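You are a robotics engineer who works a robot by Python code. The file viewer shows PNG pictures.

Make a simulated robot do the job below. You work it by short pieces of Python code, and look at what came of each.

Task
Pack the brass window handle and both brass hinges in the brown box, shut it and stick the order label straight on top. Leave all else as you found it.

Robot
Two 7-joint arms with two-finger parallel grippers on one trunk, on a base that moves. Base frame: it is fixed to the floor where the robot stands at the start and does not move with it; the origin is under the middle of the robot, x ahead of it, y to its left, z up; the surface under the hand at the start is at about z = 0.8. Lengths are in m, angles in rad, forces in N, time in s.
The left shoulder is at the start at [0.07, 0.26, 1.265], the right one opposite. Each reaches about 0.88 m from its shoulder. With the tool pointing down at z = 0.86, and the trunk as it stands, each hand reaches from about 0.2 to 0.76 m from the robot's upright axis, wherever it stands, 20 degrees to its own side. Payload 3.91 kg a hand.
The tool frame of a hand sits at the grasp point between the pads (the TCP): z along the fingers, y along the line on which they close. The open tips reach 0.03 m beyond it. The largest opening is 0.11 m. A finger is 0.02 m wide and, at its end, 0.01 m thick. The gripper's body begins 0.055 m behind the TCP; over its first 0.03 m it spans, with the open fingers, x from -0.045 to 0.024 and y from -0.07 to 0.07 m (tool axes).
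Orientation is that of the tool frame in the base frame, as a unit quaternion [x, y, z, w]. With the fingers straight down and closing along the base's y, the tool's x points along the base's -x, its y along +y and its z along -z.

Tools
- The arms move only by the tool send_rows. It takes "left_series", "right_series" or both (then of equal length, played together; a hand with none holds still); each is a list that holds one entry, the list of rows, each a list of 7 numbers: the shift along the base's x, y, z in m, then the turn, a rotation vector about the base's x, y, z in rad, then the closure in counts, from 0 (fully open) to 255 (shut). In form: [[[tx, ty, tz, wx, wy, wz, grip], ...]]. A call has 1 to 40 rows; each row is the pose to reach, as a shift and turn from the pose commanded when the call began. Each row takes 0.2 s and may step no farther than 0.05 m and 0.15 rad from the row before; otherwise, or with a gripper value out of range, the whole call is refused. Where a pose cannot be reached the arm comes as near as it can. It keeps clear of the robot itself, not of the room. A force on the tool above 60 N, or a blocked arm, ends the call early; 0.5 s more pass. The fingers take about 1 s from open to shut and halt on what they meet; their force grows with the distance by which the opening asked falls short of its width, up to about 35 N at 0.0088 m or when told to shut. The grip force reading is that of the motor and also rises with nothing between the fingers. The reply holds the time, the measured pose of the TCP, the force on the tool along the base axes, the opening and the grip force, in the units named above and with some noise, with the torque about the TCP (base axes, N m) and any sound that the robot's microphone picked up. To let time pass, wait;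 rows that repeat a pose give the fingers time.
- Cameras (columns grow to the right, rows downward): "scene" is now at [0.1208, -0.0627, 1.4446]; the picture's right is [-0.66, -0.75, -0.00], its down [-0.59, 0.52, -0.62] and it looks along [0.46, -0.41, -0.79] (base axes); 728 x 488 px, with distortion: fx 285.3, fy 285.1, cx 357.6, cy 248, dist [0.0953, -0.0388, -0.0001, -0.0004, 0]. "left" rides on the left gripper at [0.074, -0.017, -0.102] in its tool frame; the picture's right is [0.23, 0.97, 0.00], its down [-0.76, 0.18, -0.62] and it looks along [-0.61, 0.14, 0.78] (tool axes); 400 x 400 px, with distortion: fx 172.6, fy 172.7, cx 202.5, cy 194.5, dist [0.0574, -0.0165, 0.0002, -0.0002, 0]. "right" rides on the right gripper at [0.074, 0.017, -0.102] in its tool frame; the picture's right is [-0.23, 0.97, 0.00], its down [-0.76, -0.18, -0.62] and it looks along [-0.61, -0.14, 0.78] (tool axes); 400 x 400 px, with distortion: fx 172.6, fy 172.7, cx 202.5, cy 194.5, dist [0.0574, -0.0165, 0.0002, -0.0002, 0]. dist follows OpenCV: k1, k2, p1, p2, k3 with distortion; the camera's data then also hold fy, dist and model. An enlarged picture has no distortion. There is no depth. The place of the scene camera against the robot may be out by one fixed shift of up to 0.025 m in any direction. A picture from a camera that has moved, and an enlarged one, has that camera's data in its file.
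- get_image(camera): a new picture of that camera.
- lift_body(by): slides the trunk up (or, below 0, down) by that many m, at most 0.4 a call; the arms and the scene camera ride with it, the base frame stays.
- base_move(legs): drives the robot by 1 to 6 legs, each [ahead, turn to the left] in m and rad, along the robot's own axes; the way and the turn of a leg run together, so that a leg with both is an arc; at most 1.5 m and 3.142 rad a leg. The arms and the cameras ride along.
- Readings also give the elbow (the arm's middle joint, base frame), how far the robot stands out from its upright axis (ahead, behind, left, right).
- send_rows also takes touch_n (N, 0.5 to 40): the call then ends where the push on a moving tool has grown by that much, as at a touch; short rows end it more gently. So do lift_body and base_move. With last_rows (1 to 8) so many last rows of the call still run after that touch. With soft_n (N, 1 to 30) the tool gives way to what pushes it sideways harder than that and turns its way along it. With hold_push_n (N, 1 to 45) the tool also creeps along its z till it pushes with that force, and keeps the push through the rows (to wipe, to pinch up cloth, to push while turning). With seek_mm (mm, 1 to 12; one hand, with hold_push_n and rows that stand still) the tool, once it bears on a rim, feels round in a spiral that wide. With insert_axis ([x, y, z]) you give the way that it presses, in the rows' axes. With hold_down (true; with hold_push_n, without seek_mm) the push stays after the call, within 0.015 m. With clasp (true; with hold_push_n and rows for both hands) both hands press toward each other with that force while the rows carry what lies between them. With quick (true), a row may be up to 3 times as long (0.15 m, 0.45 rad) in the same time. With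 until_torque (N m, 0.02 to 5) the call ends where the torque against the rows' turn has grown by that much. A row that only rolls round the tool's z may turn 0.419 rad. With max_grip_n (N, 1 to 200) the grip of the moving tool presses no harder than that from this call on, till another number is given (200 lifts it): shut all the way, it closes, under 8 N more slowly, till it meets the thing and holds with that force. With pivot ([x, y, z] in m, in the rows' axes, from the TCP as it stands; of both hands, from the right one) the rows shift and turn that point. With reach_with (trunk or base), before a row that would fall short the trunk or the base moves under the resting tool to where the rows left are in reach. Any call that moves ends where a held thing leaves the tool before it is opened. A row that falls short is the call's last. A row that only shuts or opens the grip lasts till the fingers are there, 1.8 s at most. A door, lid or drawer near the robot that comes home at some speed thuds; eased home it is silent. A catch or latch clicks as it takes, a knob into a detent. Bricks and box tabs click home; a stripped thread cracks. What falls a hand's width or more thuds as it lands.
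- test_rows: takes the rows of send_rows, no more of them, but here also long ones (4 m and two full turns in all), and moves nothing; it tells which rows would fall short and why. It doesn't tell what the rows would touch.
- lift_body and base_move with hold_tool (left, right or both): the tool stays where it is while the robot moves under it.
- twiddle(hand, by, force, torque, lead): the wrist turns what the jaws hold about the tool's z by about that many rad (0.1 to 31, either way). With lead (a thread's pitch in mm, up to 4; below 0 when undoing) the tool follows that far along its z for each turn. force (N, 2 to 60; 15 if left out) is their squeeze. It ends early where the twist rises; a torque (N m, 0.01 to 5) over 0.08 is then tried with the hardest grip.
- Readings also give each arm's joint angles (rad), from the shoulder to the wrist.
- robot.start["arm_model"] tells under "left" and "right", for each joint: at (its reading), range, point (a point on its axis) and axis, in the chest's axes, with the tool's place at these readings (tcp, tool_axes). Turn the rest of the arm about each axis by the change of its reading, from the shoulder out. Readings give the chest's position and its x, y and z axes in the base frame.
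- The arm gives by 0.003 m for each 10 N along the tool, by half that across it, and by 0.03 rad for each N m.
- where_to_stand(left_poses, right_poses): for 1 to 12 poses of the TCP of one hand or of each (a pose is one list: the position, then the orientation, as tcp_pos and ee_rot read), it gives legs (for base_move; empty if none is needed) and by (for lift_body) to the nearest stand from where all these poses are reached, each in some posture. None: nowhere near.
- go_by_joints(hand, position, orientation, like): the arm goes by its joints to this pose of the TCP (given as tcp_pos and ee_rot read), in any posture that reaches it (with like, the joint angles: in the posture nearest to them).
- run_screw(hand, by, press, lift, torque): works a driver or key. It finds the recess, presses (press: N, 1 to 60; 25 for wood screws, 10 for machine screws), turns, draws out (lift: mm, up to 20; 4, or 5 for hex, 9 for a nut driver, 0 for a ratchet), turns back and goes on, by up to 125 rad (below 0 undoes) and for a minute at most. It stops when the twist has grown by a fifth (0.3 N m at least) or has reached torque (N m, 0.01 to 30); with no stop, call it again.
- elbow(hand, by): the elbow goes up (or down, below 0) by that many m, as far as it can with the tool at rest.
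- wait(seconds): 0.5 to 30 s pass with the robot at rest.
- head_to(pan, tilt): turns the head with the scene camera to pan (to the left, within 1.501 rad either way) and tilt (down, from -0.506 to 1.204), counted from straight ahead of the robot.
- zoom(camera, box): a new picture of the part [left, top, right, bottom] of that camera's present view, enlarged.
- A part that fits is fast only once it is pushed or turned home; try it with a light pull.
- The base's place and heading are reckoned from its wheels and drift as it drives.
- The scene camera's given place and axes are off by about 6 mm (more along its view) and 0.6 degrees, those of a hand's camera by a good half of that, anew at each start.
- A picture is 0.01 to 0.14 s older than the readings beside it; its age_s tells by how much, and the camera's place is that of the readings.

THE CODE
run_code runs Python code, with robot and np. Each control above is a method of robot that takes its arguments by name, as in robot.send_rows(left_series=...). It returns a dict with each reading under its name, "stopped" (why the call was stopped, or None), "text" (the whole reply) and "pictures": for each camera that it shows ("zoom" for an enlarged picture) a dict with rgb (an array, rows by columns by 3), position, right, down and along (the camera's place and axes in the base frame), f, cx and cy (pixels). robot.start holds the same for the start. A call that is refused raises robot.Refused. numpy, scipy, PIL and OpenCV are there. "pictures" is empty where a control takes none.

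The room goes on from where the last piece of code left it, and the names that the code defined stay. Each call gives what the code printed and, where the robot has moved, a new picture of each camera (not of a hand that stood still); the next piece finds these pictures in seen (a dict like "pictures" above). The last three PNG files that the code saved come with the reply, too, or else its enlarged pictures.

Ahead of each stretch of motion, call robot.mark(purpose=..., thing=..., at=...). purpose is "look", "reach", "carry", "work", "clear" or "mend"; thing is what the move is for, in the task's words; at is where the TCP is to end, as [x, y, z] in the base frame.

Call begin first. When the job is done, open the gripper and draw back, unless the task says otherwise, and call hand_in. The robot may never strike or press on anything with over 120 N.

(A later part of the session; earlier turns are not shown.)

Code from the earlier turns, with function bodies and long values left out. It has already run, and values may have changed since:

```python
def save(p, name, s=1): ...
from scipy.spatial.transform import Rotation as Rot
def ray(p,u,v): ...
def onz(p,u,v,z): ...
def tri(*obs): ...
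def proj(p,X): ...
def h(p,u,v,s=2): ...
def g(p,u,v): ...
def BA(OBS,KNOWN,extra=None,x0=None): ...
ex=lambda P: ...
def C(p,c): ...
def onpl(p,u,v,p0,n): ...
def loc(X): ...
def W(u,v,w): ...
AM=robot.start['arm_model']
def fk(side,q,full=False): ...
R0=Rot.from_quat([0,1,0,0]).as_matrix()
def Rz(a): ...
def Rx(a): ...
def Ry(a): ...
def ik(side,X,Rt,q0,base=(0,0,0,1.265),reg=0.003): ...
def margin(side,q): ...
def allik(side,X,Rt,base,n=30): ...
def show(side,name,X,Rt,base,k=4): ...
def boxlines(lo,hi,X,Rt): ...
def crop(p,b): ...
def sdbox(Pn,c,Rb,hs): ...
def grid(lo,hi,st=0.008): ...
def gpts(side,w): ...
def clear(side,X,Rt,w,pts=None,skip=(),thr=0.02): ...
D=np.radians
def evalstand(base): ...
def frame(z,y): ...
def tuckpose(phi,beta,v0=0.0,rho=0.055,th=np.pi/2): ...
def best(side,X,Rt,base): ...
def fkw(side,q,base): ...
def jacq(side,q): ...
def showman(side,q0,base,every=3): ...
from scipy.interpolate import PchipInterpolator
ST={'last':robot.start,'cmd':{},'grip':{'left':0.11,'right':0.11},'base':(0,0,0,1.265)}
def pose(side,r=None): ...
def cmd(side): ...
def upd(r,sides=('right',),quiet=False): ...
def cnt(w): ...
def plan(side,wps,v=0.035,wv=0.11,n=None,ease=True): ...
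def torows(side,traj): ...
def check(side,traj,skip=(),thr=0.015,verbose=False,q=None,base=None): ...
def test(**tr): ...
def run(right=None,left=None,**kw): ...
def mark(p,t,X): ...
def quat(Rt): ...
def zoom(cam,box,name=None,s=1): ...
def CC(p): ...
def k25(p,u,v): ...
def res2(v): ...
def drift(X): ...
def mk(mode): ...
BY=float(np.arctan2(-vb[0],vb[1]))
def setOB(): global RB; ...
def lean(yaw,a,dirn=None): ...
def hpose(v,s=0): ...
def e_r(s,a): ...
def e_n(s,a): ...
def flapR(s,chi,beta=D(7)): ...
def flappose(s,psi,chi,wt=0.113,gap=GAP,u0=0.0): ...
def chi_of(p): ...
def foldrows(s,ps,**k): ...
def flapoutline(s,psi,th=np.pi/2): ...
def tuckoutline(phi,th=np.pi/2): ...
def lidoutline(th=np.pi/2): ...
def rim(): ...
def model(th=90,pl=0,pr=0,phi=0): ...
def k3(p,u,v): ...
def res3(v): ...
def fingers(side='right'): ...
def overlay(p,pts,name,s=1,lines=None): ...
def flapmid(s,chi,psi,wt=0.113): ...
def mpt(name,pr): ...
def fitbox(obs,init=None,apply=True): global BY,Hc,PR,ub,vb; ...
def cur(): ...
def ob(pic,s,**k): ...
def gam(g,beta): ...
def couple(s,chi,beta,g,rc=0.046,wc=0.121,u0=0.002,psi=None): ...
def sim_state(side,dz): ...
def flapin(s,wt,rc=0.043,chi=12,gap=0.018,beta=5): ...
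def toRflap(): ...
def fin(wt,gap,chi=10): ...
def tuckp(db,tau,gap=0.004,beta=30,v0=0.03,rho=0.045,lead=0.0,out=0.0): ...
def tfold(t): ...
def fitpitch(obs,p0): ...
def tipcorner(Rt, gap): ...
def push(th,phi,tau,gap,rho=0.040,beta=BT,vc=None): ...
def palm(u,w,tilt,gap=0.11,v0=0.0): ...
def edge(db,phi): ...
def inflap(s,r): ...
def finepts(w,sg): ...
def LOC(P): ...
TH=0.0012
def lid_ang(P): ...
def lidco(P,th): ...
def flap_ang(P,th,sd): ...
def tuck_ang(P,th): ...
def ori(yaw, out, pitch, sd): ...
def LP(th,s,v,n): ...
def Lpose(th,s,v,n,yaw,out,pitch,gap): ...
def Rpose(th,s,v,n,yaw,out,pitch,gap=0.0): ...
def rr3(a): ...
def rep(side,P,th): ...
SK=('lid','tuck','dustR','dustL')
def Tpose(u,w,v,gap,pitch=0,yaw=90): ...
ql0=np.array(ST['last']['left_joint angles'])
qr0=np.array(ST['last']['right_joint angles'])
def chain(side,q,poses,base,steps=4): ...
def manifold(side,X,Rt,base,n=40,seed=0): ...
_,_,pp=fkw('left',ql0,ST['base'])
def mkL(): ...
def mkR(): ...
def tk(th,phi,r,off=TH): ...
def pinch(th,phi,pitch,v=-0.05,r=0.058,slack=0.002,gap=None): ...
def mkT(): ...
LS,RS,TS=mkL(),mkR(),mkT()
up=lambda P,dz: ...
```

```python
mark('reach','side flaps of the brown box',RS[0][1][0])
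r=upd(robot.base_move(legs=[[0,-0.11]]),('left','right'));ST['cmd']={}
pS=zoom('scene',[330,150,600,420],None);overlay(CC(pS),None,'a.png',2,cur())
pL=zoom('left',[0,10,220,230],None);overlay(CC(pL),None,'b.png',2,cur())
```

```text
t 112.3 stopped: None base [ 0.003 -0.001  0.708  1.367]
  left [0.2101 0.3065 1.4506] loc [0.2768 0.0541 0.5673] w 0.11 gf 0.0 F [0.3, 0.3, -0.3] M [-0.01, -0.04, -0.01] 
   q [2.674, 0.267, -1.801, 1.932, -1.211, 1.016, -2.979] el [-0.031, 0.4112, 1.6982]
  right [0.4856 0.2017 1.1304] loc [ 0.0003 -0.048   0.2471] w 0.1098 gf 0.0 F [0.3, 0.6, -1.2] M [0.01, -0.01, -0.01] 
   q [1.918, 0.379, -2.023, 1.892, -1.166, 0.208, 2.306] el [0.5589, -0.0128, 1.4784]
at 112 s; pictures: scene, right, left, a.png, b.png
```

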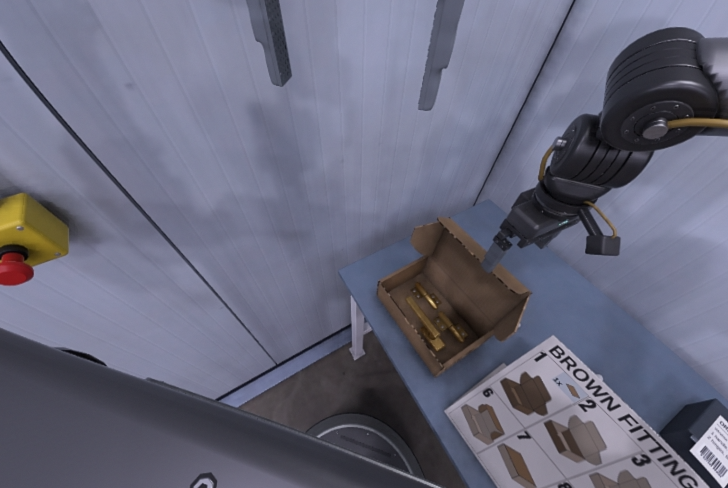

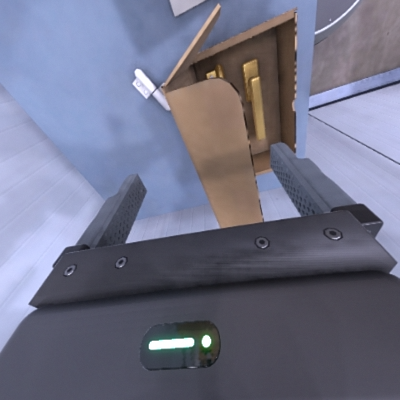

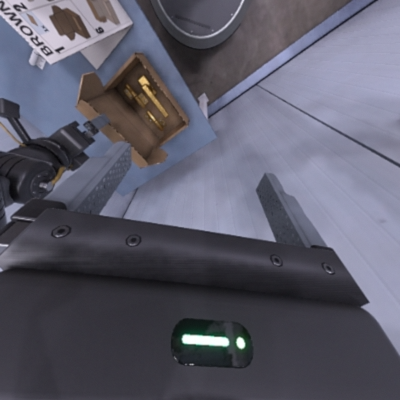

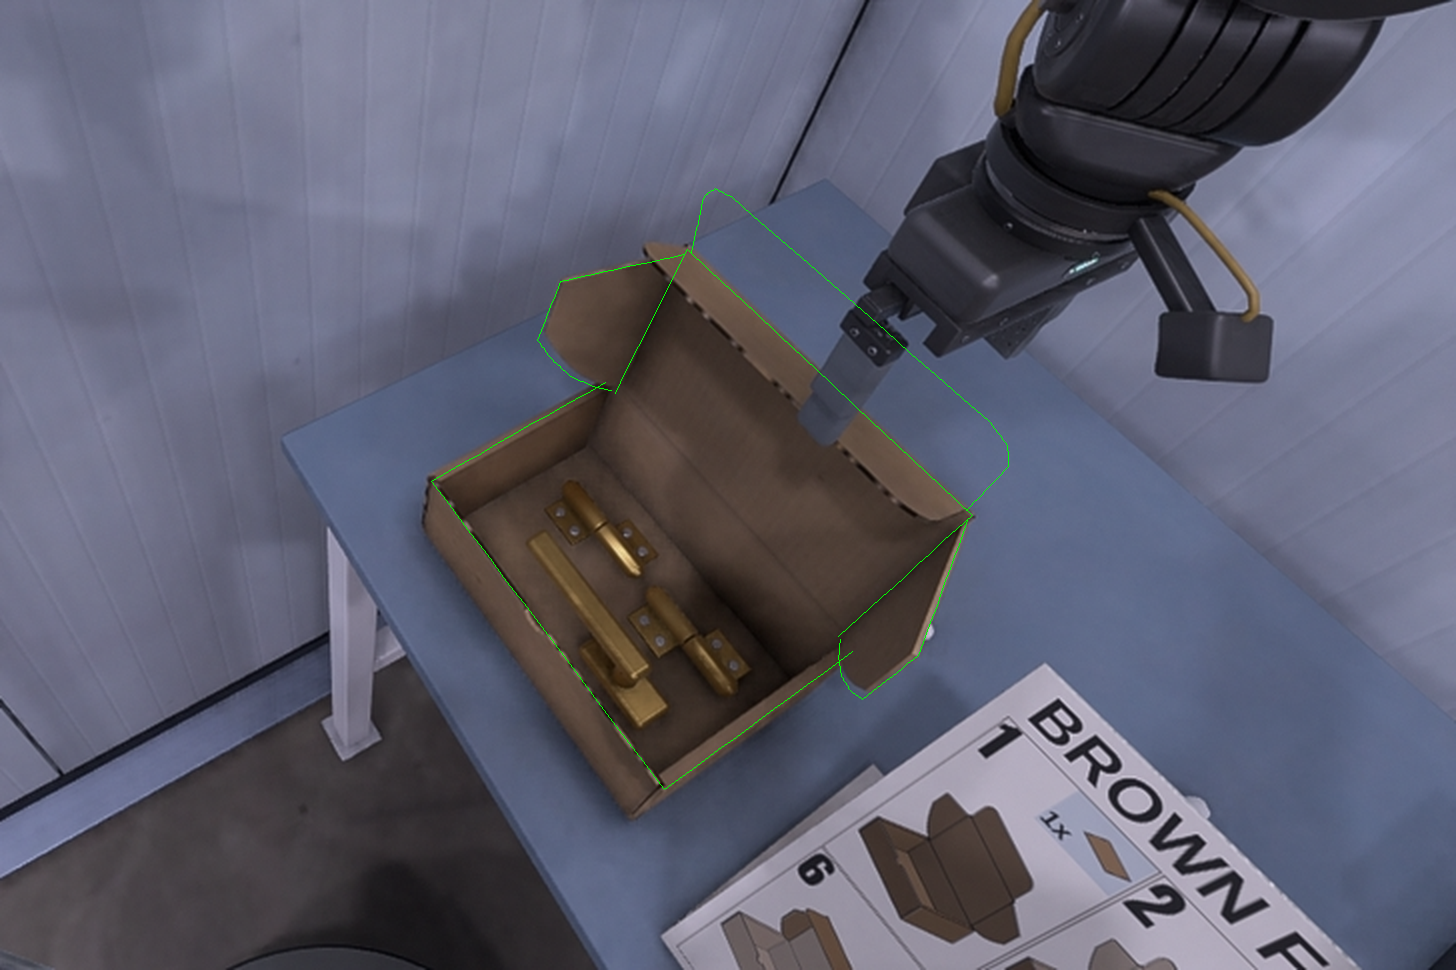

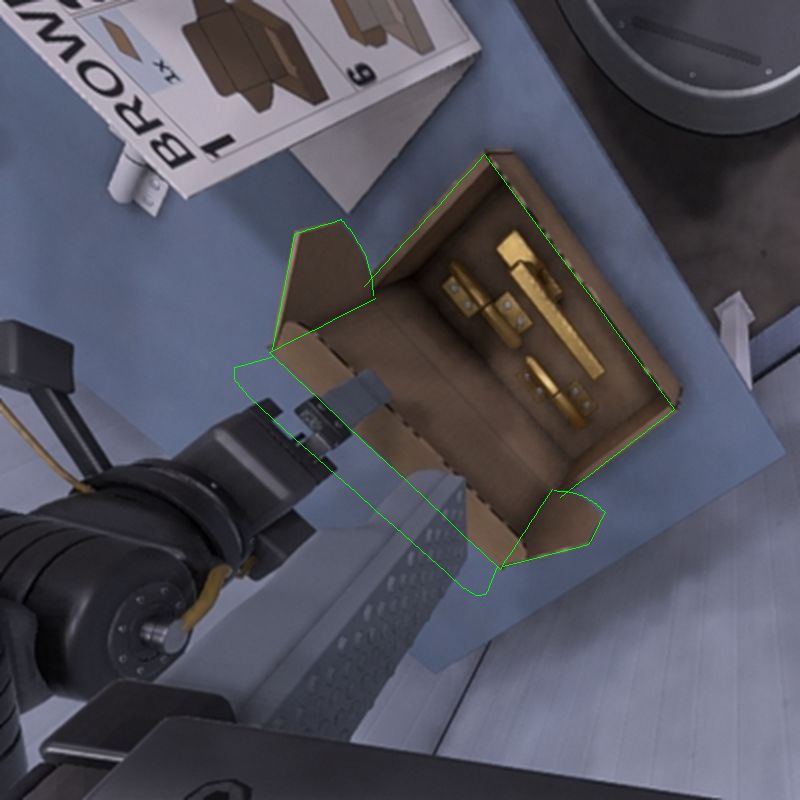

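```python
fitbox(ob(pS,2,FLtop=(430,478),FRtop=(664,790),lidL=(688,245),lidR=(975,515),Ltip=(561,280),Rtip=(920,655))+ob(pL,2,FRtop=(484,151),FLtop=(675,411),lidR=(268,349),Rtip=(295,232),Rlow=(343,220),Ltip=(590,545),Llow=(606,513)),dict(phi=60))
print('sheet corner',loc(tri(h(CC(pS),1045,663),h(CC(pL),186,199))[0]),tri(h(CC(pS),1045,663),h(CC(pL),186,199))[1])
def mkL():
    return [(97,Lpose(97,0.108,0.136,-0.020,74,11,0,0.062)),(97,Lpose(97,0.108,0.098,-0.008,74,11,0,0.062)),(85,Lpose(85,0.099,0.098,-0.002,74,11,0,0.06)),(70,Lpose(70,0.088,0.098,-0.002,74,11,1,0.061)),(54,Lpose(54,0.074,0.099,-0.002,74,11,2,0.066))]
LS,RS,TS=mkL(),mkR(),mkT()
DZ=0.055
La=up(LS[0][1],0.05+DZ);Ra=up(RS[0][1],0.05+DZ)
tl=plan('left',[La],v=0.03);tr=plan('right',[Ra],n=len(tl))
print(len(tl),loc(La[0]),loc(Ra[0]))
check('left',tl,SK,0.07,verbose=True);check('right',tr,SK,0.03)
test(left=tl,right=tr)
```

```text
shift [-0.0007  0.0002] yaw -0.8 th 96.5 pl 61.7 pr 60.3 phi 60.0 res {'FLtop': 1.5, 'FRtop': 1.3, 'lidL': 2.2, 'lidR': 0.4, 'Ltip': 1.5, 'Rtip': 1.3, 'Rlow': 0.4, 'Llow': 0.9}
sheet corner [ 0.0418 -0.1817  0.1845] [0.0003, 0.0003]
17 [-0.0032  0.1501  0.2376] [ 0.01   -0.1521  0.2493]
   [0.217 0.309 1.443] [ 2.66  0.28 -1.81  1.94 -1.21  1.   -2.97] 0.0 {}
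   [0.231 0.313 1.427] [ 2.61  0.27 -1.82  1.93 -1.19  0.95 -2.94] 0.0 {}
   [0.249 0.319 1.405] [ 2.55  0.24 -1.84  1.91 -1.17  0.9  -2.9 ] 0.0 {}
   [0.268 0.326 1.383] [ 2.49  0.22 -1.87  1.88 -1.16  0.85 -2.88] 0.0 {'elbow/wallL': 0.07}
   [0.286 0.332 1.361] [ 2.43  0.2  -1.89  1.84 -1.14  0.81 -2.86] 0.0 {'elbow/wallL': 0.064}
   [0.305 0.338 1.34 ] [ 2.37  0.17 -1.92  1.8  -1.13  0.77 -2.85] 0.0 {'elbow/wallL': 0.06}
   [0.324 0.344 1.318] [ 2.32  0.14 -1.95  1.74 -1.11  0.74 -2.85] 0.0 {'elbow/wallL': 0.056}
   [0.342 0.35  1.296] [ 2.26  0.11 -1.98  1.68 -1.1   0.72 -2.84] 0.0 {'elbow/wallL': 0.054}
   [0.361 0.356 1.274] [ 2.21  0.08 -2.01  1.61 -1.08  0.7  -2.85] 0.0 {'elbow/wallL': 0.054}
   [0.38  0.363 1.253] [ 2.15  0.05 -2.04  1.53 -1.07  0.69 -2.85] 0.0 {'elbow/wallL': 0.055}
   [0.398 0.369 1.231] [ 2.1   0.01 -2.08  1.44 -1.05  0.69 -2.86] 0.0 {'elbow/wallL': 0.058}
   [0.417 0.375 1.209] [ 2.04 -0.03 -2.11  1.34 -1.04  0.7  -2.87] 0.0 {'elbow/wallL': 0.062}
   [0.436 0.381 1.187] [ 1.99 -0.07 -2.15  1.22 -1.02  0.73 -2.89] 0.0 {'elbow/wallL': 0.07}
   [0.454 0.387 1.165] [ 1.93 -0.13 -2.2   1.09 -1.    0.77 -2.9 ] 0.0 {}
   [0.473 0.393 1.144] [ 1.87 -0.19 -2.28  0.94 -0.97  0.83 -2.91] 0.0 {}
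   [0.486 0.398 1.128] [ 1.82 -0.24 -2.35  0.81 -0.94  0.9  -2.91] 0.0 {}
   [0.492 0.4   1.121] [ 1.79 -0.27 -2.39  0.74 -0.92  0.94 -2.91] 0.0 {}
check left 17 rows; margin 0.04 err 0.000 q [ 1.79 -0.27 -2.39  0.74 -0.92  0.94 -2.91] el [0.24 0.38 1.42] {'elbow/wallL': 0.054}
check right 17 rows; margin 0.23 err 0.000 q [ 1.97  0.64 -2.04  2.28 -1.15  0.06  2.31] el [ 0.59 -0.11  1.48] {}
every row is in reach
at 112 s; pictures: scene
```

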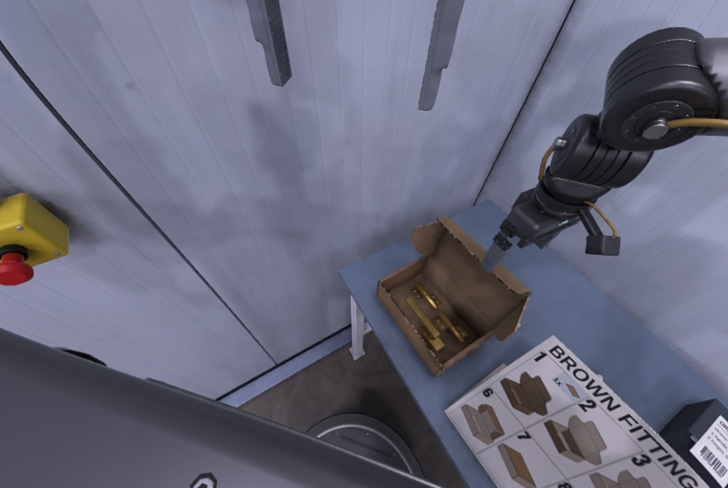

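```python
mark('reach','side flaps of the brown box',LS[0][1][0])
r=run(left=tl[:7],right=tr[:7])
el=ST['last']['left_elbow']
if r['stopped'] is None and el[1]<0.465:
    r=run(left=tl[7:],right=tr[7:])
```

```text
t 114.3 stopped: None base [ 0.003 -0.001  0.708  1.366]
  right [0.4833 0.1566 1.1299] loc [ 0.0026 -0.0934  0.2466] w 0.0657 gf 0.0 F [0.0, 0.9, 0.2] M [-0.01, -0.05, 0.01] 
   q [1.932, 0.49, -2.018, 2.056, -1.161, 0.141, 2.316] el [0.5735, -0.0551, 1.4798]
  left [0.327  0.3407 1.3173] loc [0.1613 0.0886 0.434 ] w 0.0909 gf 0.1 F [0.3, -0.3, 0.2] M [0.02, 0.01, 0.03] 
   q [2.309, 0.12, -1.948, 1.716, -1.124, 0.749, -2.857] el [0.0917, 0.4431, 1.6156]
  >> left joints allow a turn about the tool's z of: [0.175, -5.934]
  >> right joints allow a turn about the tool's z of: [0.698, -5.411]
  err [ 0.002  -0.0033 -0.0014] [ 0.004  0.004 -0.006]
  err [ 0.0033 -0.0034 -0.0005] [-0.001  0.005 -0.006]
t 117.2 stopped: None base [ 0.003 -0.001  0.708  1.367]
  right [0.4768 0.0959 1.133 ] loc [ 0.0083 -0.1541  0.2497] w 0.0 gf 27.2 F [0.3, 0.5, -0.6] M [-0.01, 0.01, 0.02] 
   q [1.977, 0.661, -2.047, 2.281, -1.14, 0.056, 2.29] el [0.5835, -0.1183, 1.4807]
  left [0.495  0.3969 1.1198] loc [-0.0059  0.1471  0.2365] w 0.0619 gf 0.1 F [-0.5, 0.4, -0.7] M [0.01, -0.02, 0.0] 
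   q [1.784, -0.297, -2.438, 0.71, -0.885, 0.983, -2.883] el [0.2363, 0.3748, 1.4194]
  >> left joints allow a turn about the tool's z of: [0.349, -6.109]
  >> right joints allow a turn about the tool's z of: [0.698, -5.236]
  err [ 0.0018 -0.0021  0.0004] [ 0.008  0.005 -0.002]
  err [ 0.0027 -0.0031 -0.0011] [ 0.003  0.004 -0.003]
at 117 s; pictures: scene, right, left
```

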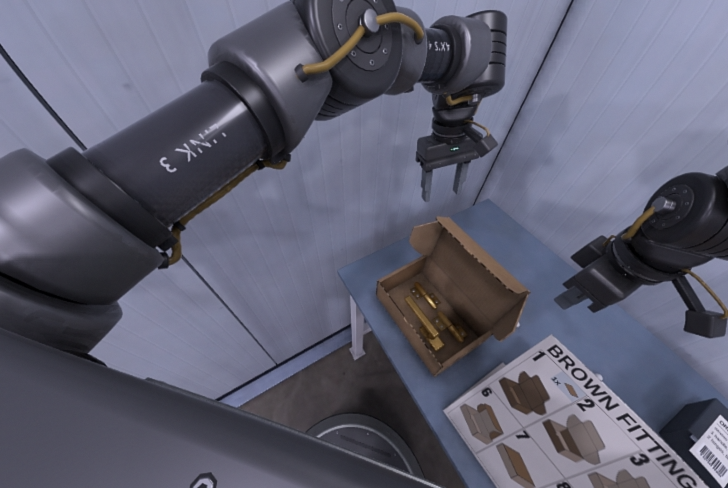

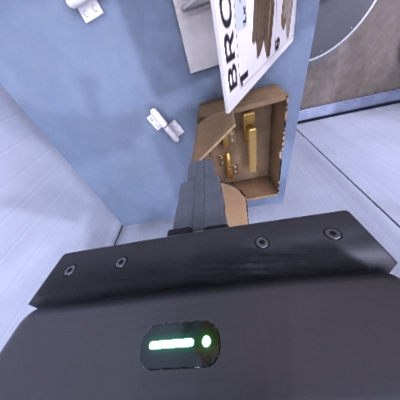

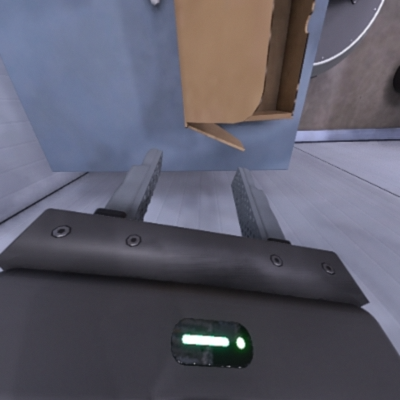

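```python
r=upd(robot.lift_body(by=-0.055),('left','right'));ST['cmd']={}
pS=zoom('scene',[330,150,600,420],None);overlay(CC(pS),None,'a.png',2,cur()+fingers('left')+fingers('right'))
pL=zoom('left',[100,0,340,240],None);overlay(CC(pL),None,'b.png',2,cur()+fingers('left'))
pR=zoom('right',[120,0,360,240],None);overlay(CC(pR),None,'c.png',2,cur()+fingers('right'))
```

```text
t 118.4 stopped: None base [ 0.003 -0.001  0.708  1.313]
  left [0.4953 0.3971 1.0665] loc [-0.0062  0.1473  0.1832] w 0.0619 gf 0.0 F [0.4, -0.3, -0.2] M [-0.02, -0.01, 0.02] 
   q [1.789, -0.297, -2.445, 0.719, -0.867, 0.988, -2.868] el [0.2357, 0.3712, 1.3671]
  right [0.4748 0.0936 1.0779] loc [ 0.0102 -0.1565  0.1946] w 0.0 gf 27.1 F [0.3, 0.2, -0.1] M [-0.01, -0.05, -0.01] 
   q [1.977, 0.66, -2.046, 2.281, -1.141, 0.056, 2.29] el [0.5833, -0.1184, 1.4271]
at 118 s; pictures: scene, right, left, a.png, b.png, c.png
```

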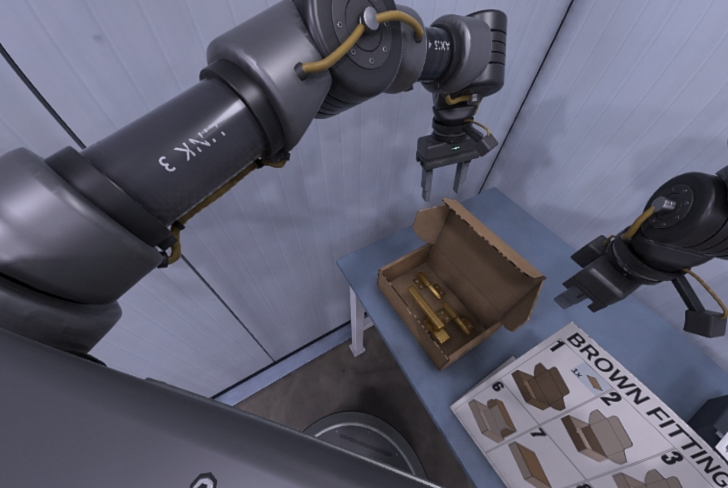

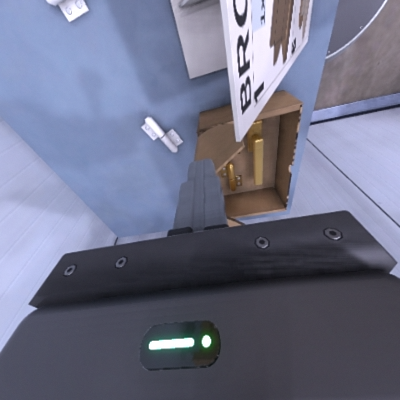

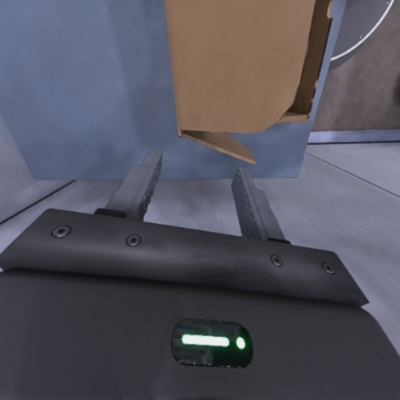

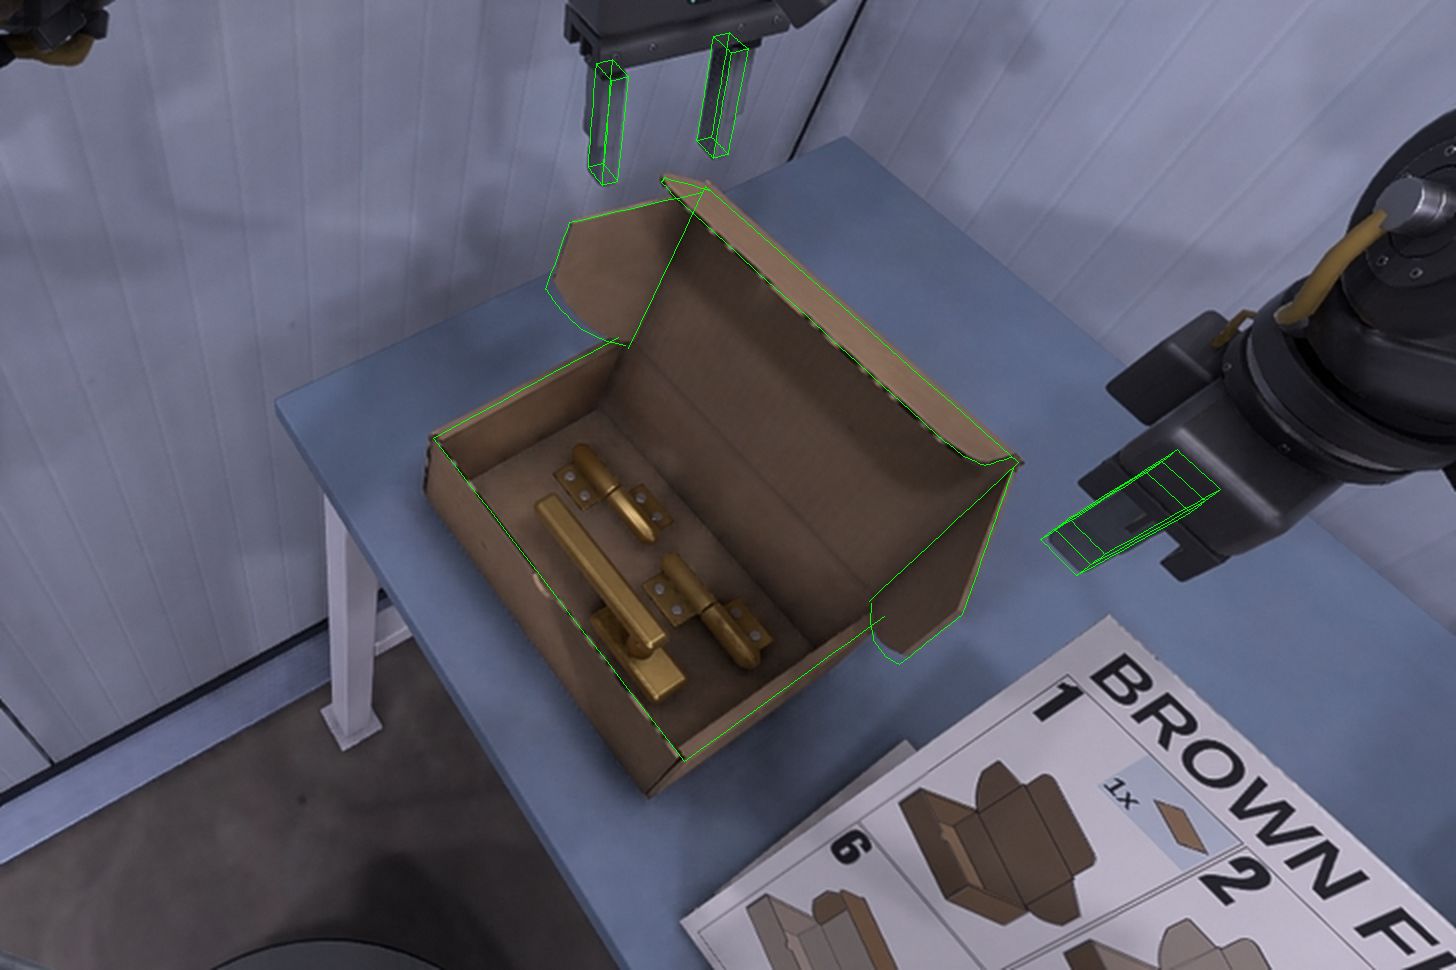

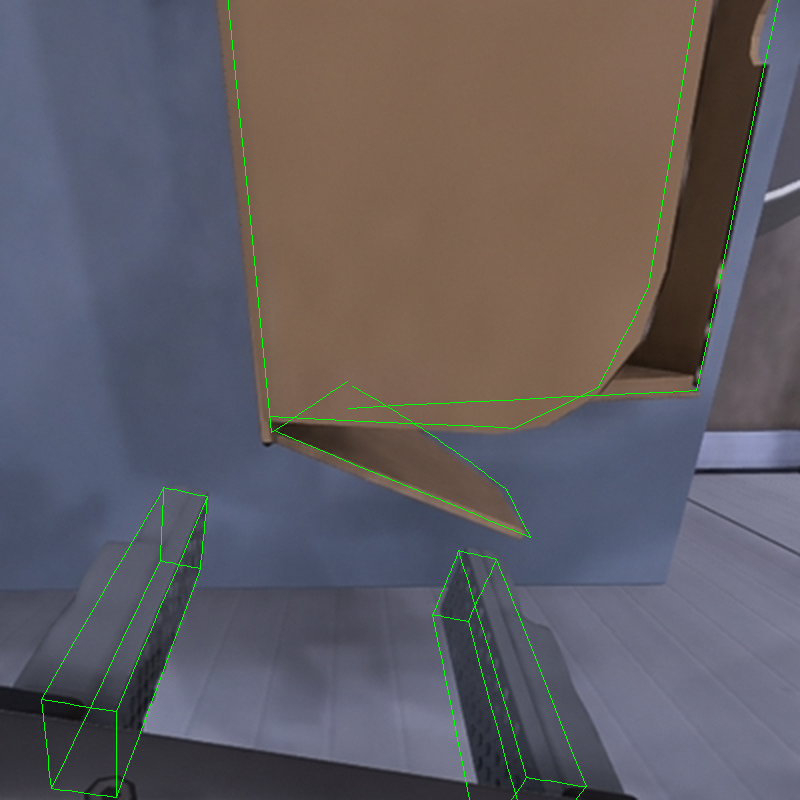

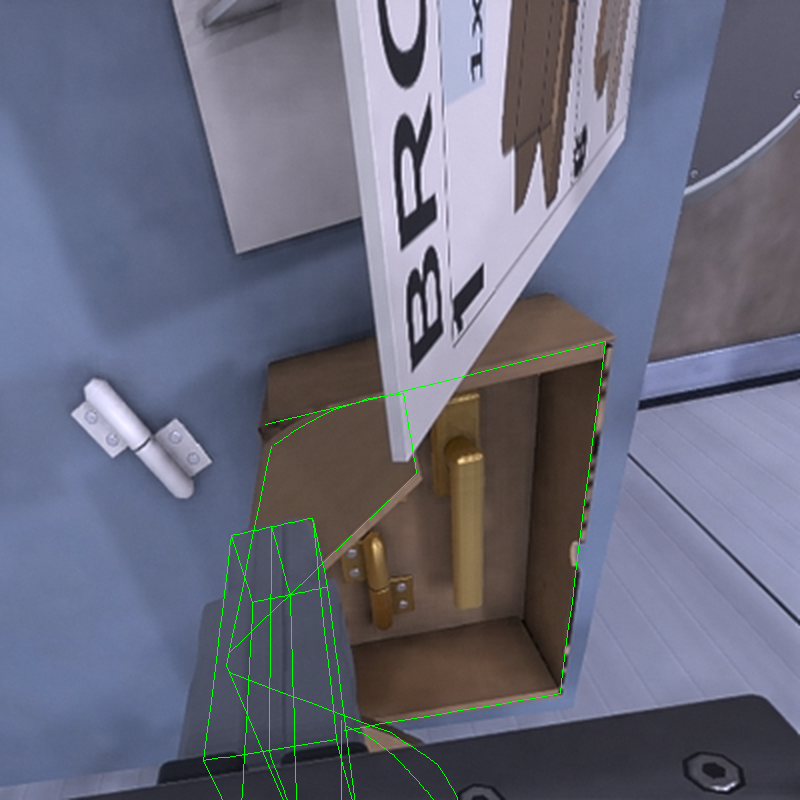

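```python
ST['cmd']={'right':(W(0.0093,-0.1553,0.1950),pose('right')[1]),'left':(W(-0.006,0.1472,0.1826),pose('left')[1])}
T0=96.5
wl=[Lpose(T0,0.112,0.135,-0.020,74,11,0,0.062),Lpose(T0,0.108,0.118,-0.012,74,11,0,0.062),Lpose(T0,0.108,0.097,-0.008,74,11,0,0.062)]
wr=[Rpose(T0,0.118,-0.138,0.026,90,4,0),Rpose(T0,0.113,-0.124,0.044,90,7,0),Rpose(T0,0.111,-0.104,0.058,90,10,0)]
def sync(wl,wr,ns):
    # both hands through their waypoints at the same rows
    out={}
    for side,wp in(('left',wl),('right',wr)):
        if wp is None: continue
        X0,Rc=cmd(side);P_=[np.r_[X0,0,0,0,ST['grip'][side]]]+[np.r_[X,Rot.from_matrix(Rt@Rc.T).as_rotvec(),w] for X,Rt,w in wp]
        s=np.r_[0,np.cumsum(ns)];f=PchipInterpolator(s,np.array(P_),axis=0);N=int(s[-1])+2
        sp=np.ones(N);sp[0]=sp[-1]=0.35;sp[1]=sp[-2]=0.7
        Q=f(np.minimum(np.cumsum(sp)/sp.sum(),1)*s[-1]);out[side]=[(q[:3],Rot.from_rotvec(q[3:6]).as_matrix()@Rc,q[6]) for q in Q]
    return out
tj=sync(wl,wr,[4,3,3])
for a,b in zip(tj['left'],tj['right']): rep('left',a,T0);rep('right',b,T0)
check('left',tj['left'],SK,0.05);check('right',tj['right'],SK,0.03);test(**tj)
```

```text
l th 96.5 tcp [-0.006  0.148  0.177] lid None flap None tuck(f) None tuck(b) None lid(b) None low 0.143
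r th 96.5 tcp [ 0.009 -0.155  0.189] lid None flap None tuck(f) None tuck(b) None lid(b) None low 0.158
l th 96.5 tcp [-0.006  0.148  0.165] lid None flap None tuck(f) None tuck(b) None lid(b) None low 0.132
r th 96.5 tcp [ 0.01  -0.155  0.178] lid None flap None tuck(f) None tuck(b) None lid(b) None low 0.147
l th 96.5 tcp [-0.005  0.149  0.152] lid None flap (57.8, 0.061, 0.117) tuck(f) None tuck(b) None lid(b) None low 0.118
r th 96.5 tcp [ 0.01  -0.154  0.164] lid None flap (42.0, 0.039, 0.133) tuck(f) None tuck(b) None lid(b) None low 0.134
l th 96.5 tcp [-0.004  0.149  0.142] lid None flap (57.6, 0.061, 0.107) tuck(f) None tuck(b) None lid(b) None low 0.108
r th 96.5 tcp [ 0.011 -0.152  0.154] lid None flap (52.7, 0.046, 0.129) tuck(f) None tuck(b) None lid(b) None low 0.124
l th 96.5 tcp [-0.003  0.149  0.137] lid None flap (57.9, 0.061, 0.102) tuck(f) None tuck(b) None lid(b) None low 0.103
r th 96.5 tcp [ 0.012 -0.15   0.149] lid None flap (55.3, 0.046, 0.129) tuck(f) None tuck(b) None lid(b) None low 0.119
l th 96.5 tcp [-0.     0.146  0.135] lid None flap (61.4, 0.062, 0.1) tuck(f) None tuck(b) None lid(b) None low 0.102
r th 96.5 tcp [ 0.017 -0.147  0.148] lid None flap (61.4, 0.046, 0.115) tuck(f) None tuck(b) (48.4, 0.075, -0.107) lid(b) None low 0.117
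l th 96.5 tcp [0.003 0.139 0.134] lid None flap (68.3, 0.061, 0.099) tuck(f) None tuck(b) None lid(b) None low 0.101
r th 96.5 tcp [ 0.024 -0.143  0.147] lid None flap (70.3, 0.051, 0.113) tuck(f) None tuck(b) (48.4, 0.075, -0.104) lid(b) None low 0.116
l th 96.5 tcp [0.006 0.132 0.134] lid (99.0, 0.129, 0.112) flap (75.7, 0.052, 0.1) tuck(f) None tuck(b) None lid(b) None low 0.100
r th 96.5 tcp [ 0.031 -0.138  0.146] lid None flap (78.1, 0.055, 0.112) tuck(f) None tuck(b) (48.0, 0.074, -0.1) lid(b) None low 0.115
l th 96.5 tcp [0.007 0.126 0.134] lid (97.0, 0.153, 0.111) flap (83.0, 0.052, 0.099) tuck(f) None tuck(b) (14.3, 0.041, 0.106) lid(b) None low 0.100
r th 96.5 tcp [ 0.036 -0.132  0.145] lid None flap (84.6, 0.059, 0.111) tuck(f) None tuck(b) (51.3, 0.077, -0.103) lid(b) None low 0.114
l th 96.5 tcp [0.009 0.119 0.134] lid (96.4, 0.153, 0.104) flap (90.7, 0.053, 0.099) tuck(f) None tuck(b) (43.5, 0.049, 0.106) lid(b) None low 0.100
r th 96.5 tcp [ 0.041 -0.126  0.145] lid None flap (91.4, 0.044, 0.113) tuck(f) None tuck(b) (53.7, 0.075, -0.103) lid(b) None low 0.114
l th 96.5 tcp [0.009 0.114 0.134] lid (96.2, 0.153, 0.099) flap (96.2, 0.053, 0.1) tuck(f) (136.3, 0.075, 0.107) tuck(b) (60.4, 0.065, 0.107) lid(b) None low 0.101
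r th 96.5 tcp [ 0.044 -0.122  0.145] lid None flap (97.4, 0.047, 0.112) tuck(f) (127.8, 0.071, -0.107) tuck(b) (55.9, 0.076, -0.107) lid(b) None low 0.113
l th 96.5 tcp [0.01  0.111 0.134] lid (96.1, 0.153, 0.096) flap (99.0, 0.054, 0.1) tuck(f) (136.8, 0.075, 0.107) tuck(b) (64.1, 0.071, 0.107) lid(b) None low 0.101
r th 96.5 tcp [ 0.045 -0.119  0.145] lid None flap (100.3, 0.049, 0.112) tuck(f) (127.5, 0.072, -0.106) tuck(b) (56.6, 0.077, -0.105) lid(b) None low 0.113
check left 12 rows; margin 0.12 err 0.000 q [ 1.74 -0.23 -2.29  0.93 -0.88  0.73 -2.79] el [0.23 0.39 1.36] {}
check right 12 rows; margin 0.22 err 0.000 q [ 1.82  0.55 -2.04  2.29 -1.06 -0.19  2.39] el [ 0.59 -0.07  1.38] {'fing/sheet': 0.019, 'body/sheet': 0.02}
every row is in reach
at 118 s; pictures: scene
```

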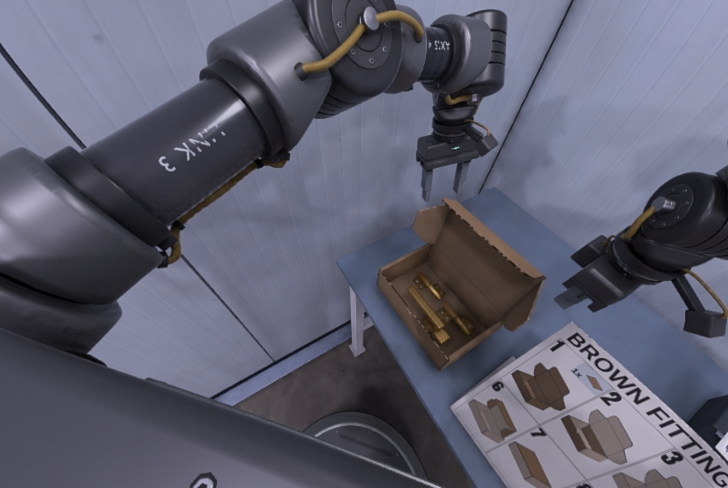

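```python
wl=[Lpose(T0,0.112,0.134,-0.024,74,11,0,0.066),Lpose(T0,0.109,0.117,-0.018,74,11,0,0.067),Lpose(T0,0.109,0.096,-0.013,74,11,0,0.067)]
tj=sync(wl,wr,[4,3,3])
for a in tj['left'][4:]: rep('left',a,T0)
mark('work','side flaps of the brown box',wl[-1][0])
r=run(**tj)
pS=zoom('scene',[330,150,600,420],None);overlay(CC(pS),None,'a.png',2,model(96.5,99,100,60))
pL=zoom('left',[100,0,340,240],None);overlay(CC(pL),None,'b.png',2,model(96.5,99,100,60))
pR=zoom('right',[120,0,360,240],None);overlay(CC(pR),None,'c.png',2,model(96.5,99,100,60))
```

```text
l th 96.5 tcp [-0.005  0.149  0.136] lid None flap (57.8, 0.061, 0.101) tuck(f) None tuck(b) None lid(b) None low 0.103
l th 96.5 tcp [-0.003  0.146  0.135] lid None flap (60.9, 0.061, 0.1) tuck(f) None tuck(b) None lid(b) None low 0.101
l th 96.5 tcp [-0.001  0.139  0.134] lid (109.4, 0.116, 0.112) flap (67.7, 0.06, 0.099) tuck(f) None tuck(b) None lid(b) None low 0.101
l th 96.5 tcp [0.002 0.132 0.134] lid (101.5, 0.133, 0.112) flap (74.9, 0.051, 0.1) tuck(f) None tuck(b) None lid(b) None low 0.100
l th 96.5 tcp [0.004 0.125 0.134] lid (99.1, 0.154, 0.11) flap (82.4, 0.051, 0.1) tuck(f) None tuck(b) (9.3, 0.041, 0.106) lid(b) None low 0.100
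l th 96.5 tcp [0.005 0.119 0.134] lid (98.5, 0.154, 0.103) flap (90.3, 0.052, 0.099) tuck(f) None tuck(b) (47.7, 0.052, 0.107) lid(b) None low 0.101
l th 96.5 tcp [0.006 0.113 0.134] lid (98.1, 0.154, 0.098) flap (95.8, 0.053, 0.1) tuck(f) (136.4, 0.076, 0.107) tuck(b) (59.3, 0.063, 0.107) lid(b) None low 0.101
l th 96.5 tcp [0.007 0.111 0.135] lid (97.9, 0.154, 0.095) flap (98.5, 0.054, 0.1) tuck(f) (136.6, 0.076, 0.107) tuck(b) (63.6, 0.07, 0.106) lid(b) None low 0.101
t 121.3 stopped: None base [ 0.003 -0.001  0.708  1.312]
  right [0.4412 0.1313 1.0278] loc [ 0.0443 -0.1192  0.1445] w 0.0 gf 26.8 F [0.2, -1.7, 0.6] M [0.0, -0.01, -0.01] 
   q [1.81, 0.553, -2.025, 2.285, -1.08, -0.176, 2.384] el [0.5867, -0.0707, 1.3752]
  left [0.4814 0.3618 1.0171] loc [0.0072 0.1118 0.1338] w 0.0667 gf 0.0 F [0.0, 2.5, 1.0] M [-0.03, -0.05, -0.07] 
   q [1.74, -0.251, -2.32, 0.897, -0.859, 0.763, -2.784] el [0.2326, 0.3877, 1.3528]
  >> left joints allow a turn about the tool's z of: [0.524, -6.283]
  >> right joints allow a turn about the tool's z of: [0.524, -5.236]
  err [ 0.0007 -0.0002 -0.0002] [-0.007 -0.001 -0.002]
  err [-0.0002  0.001  -0.0007] [-0.003  0.002  0.003]
at 121 s; pictures: scene, right, left, a.png, b.png, c.png
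```

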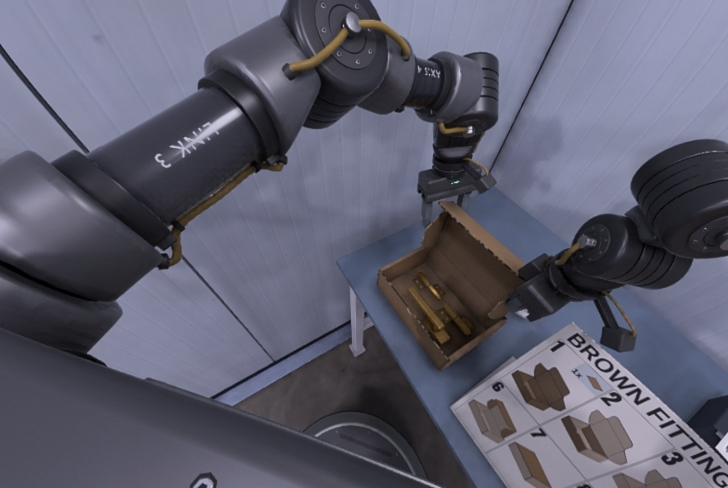

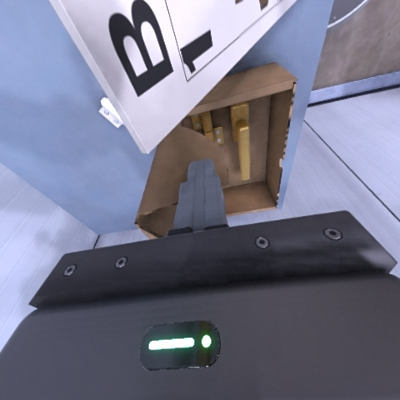

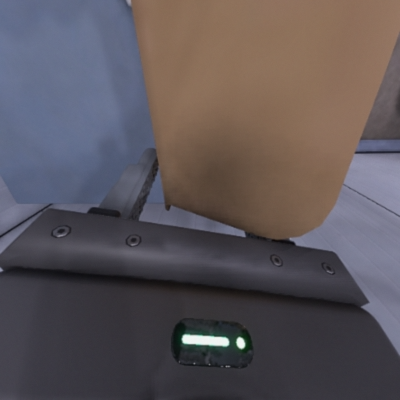

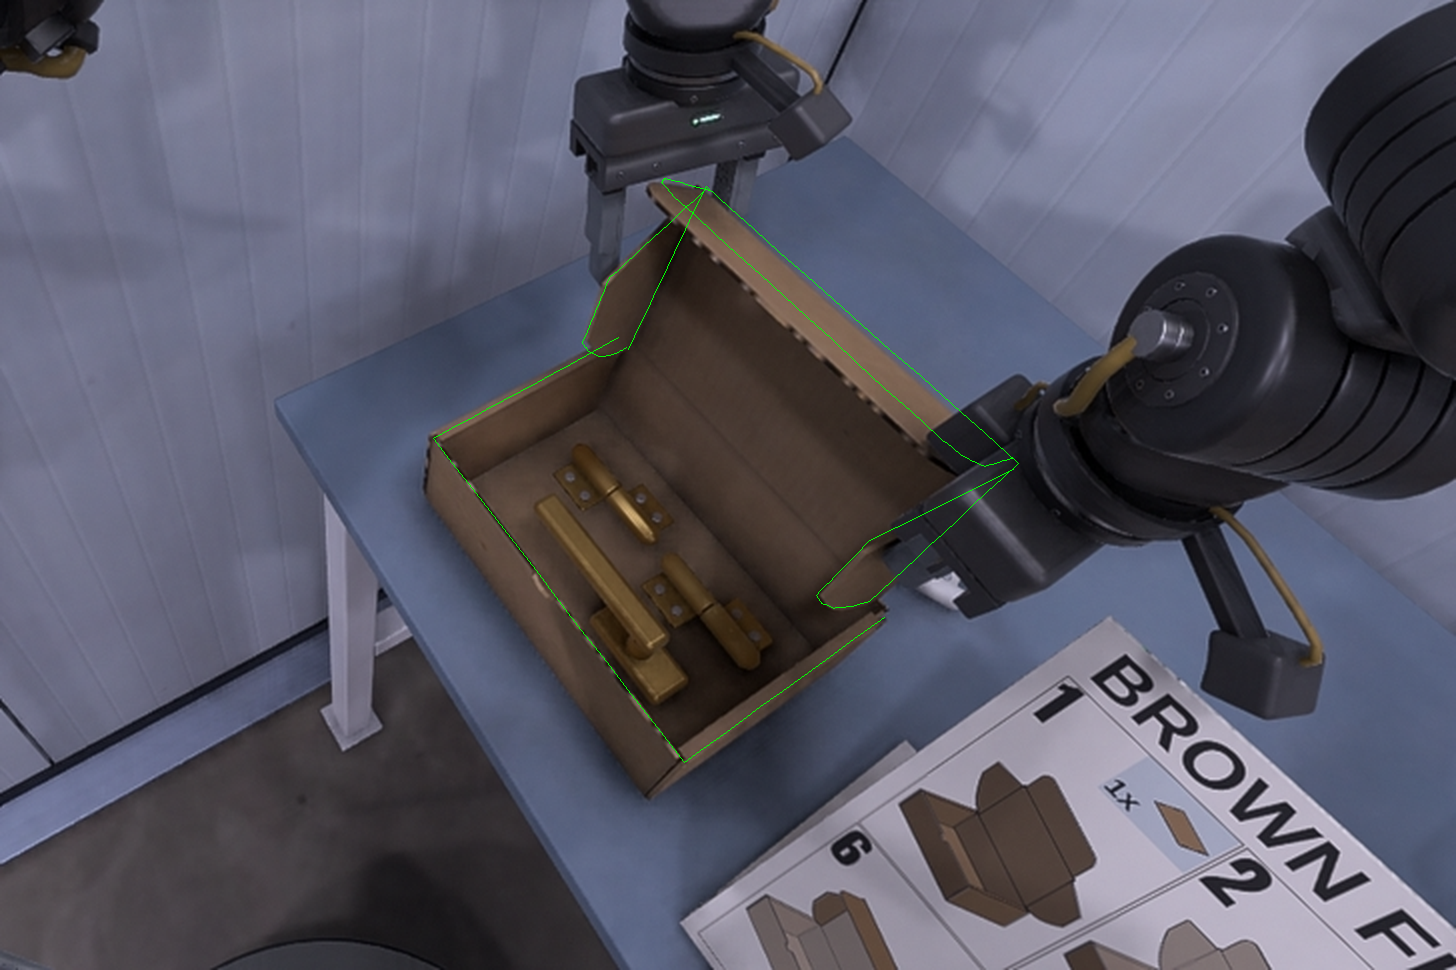

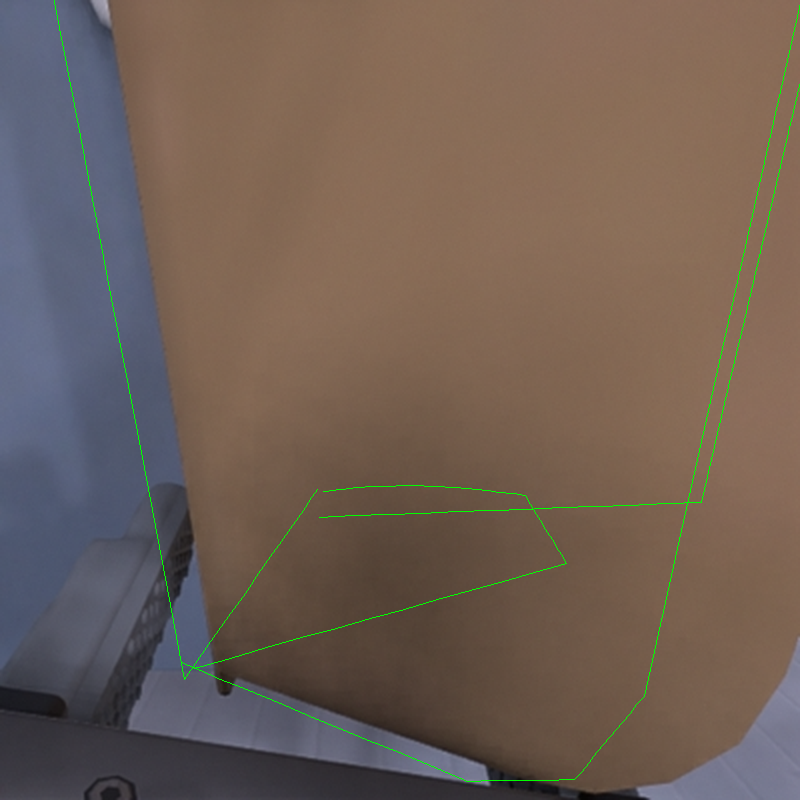

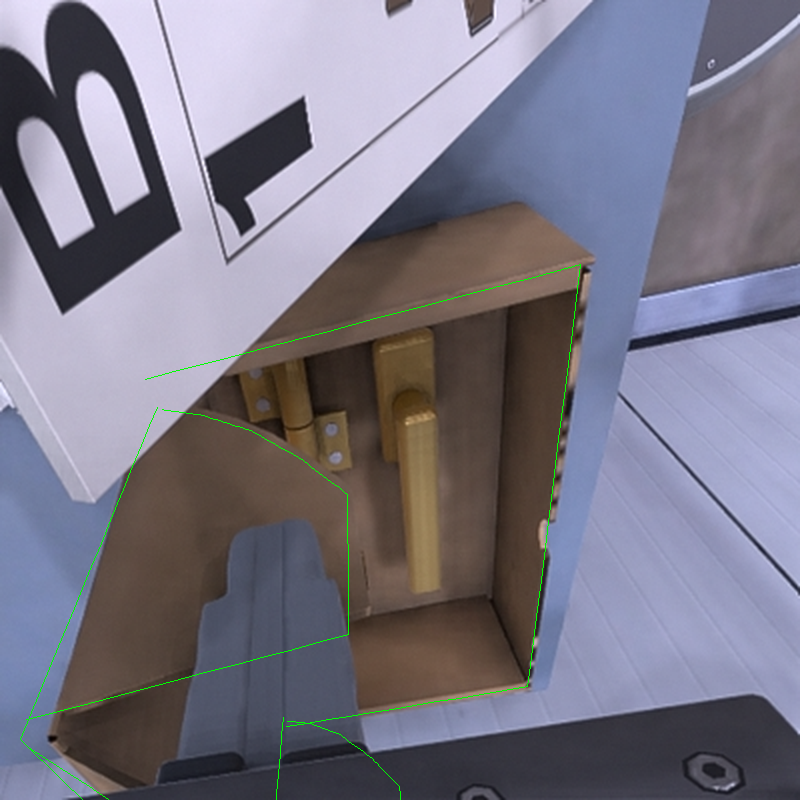

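```python
wl=[Lpose(85,0.099,0.097,-0.006,74,11,0,0.063),Lpose(70,0.088,0.097,-0.003,74,11,1,0.062),Lpose(54,0.074,0.098,-0.002,74,11,2,0.066)]
wr=[Rpose(85,0.109,-0.104,0.058,90,11,0),Rpose(70,0.107,-0.104,0.058,90,12,3),Rpose(54,0.106,-0.105,0.058,90,13,6)]
tj=sync(wl,wr,[3,4,4])
check('left',tj['left'],SK,0.06);check('right',tj['right'],SK,0.03);test(**tj)
mark('work','lid of the brown box',wl[-1][0])
r=run(**tj,touch_n=9)
pS=zoom('scene',[330,150,600,420],None);overlay(CC(pS),None,'a.png',2,model(54,97,98,60))
pL=zoom('left',[60,0,360,300],None);overlay(CC(pL),None,'b.png',2,model(54,97,98,60))
pR=zoom('right',[80,0,360,280],None);overlay(CC(pR),None,'c.png',2,model(54,97,98,60))
```

```text
check left 13 rows; margin 0.17 err 0.000 q [ 1.72 -0.03 -2.22  1.33 -0.8   0.41 -2.69] el [0.2  0.46 1.35] {'elbow/wallL': 0.038, 'fing/sideL': 0.053, 'upper/wallL': 0.06}
check right 13 rows; margin 0.12 err 0.000 q [ 1.64  0.27 -2.12  2.39 -1.15 -0.59  2.74] el [0.56 0.03 1.32] {'cam/sheet': 0.029, 'body/sheet': 0.019}
every row is in reach
t 126.0 stopped: None base [ 0.003 -0.001  0.708  1.312]
  right [0.374  0.1289 0.9608] loc [ 0.1115 -0.1225  0.0775] w 0.0 gf 27.5 F [0.2, -1.2, -0.3] M [-0.03, 0.0, -0.01] 
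   q [1.639, 0.291, -2.121, 2.388, -1.147, -0.572, 2.714] el [0.5576, 0.0236, 1.3204]
  left [0.4141 0.3638 0.9704] loc [0.0745 0.1129 0.0871] w 0.0657 gf 1.1 F [1.7, -0.5, 5.0] M [-0.06, -0.19, -0.03] 
   q [1.716, -0.024, -2.211, 1.325, -0.799, 0.415, -2.693] el [0.1924, 0.4627, 1.3489]
  >> left joints allow a turn about the tool's z of: [0.524, -6.109]
  >> right joints allow a turn about the tool's z of: [0.175, -5.585]
  err [ 0.0005 -0.001  -0.001 ] [-0.005  0.001  0.001]
  err [ 0.      0.0002 -0.0005] [-0.005 -0.007  0.003]
at 126 s; pictures: scene, right, left, a.png, b.png, c.png
```

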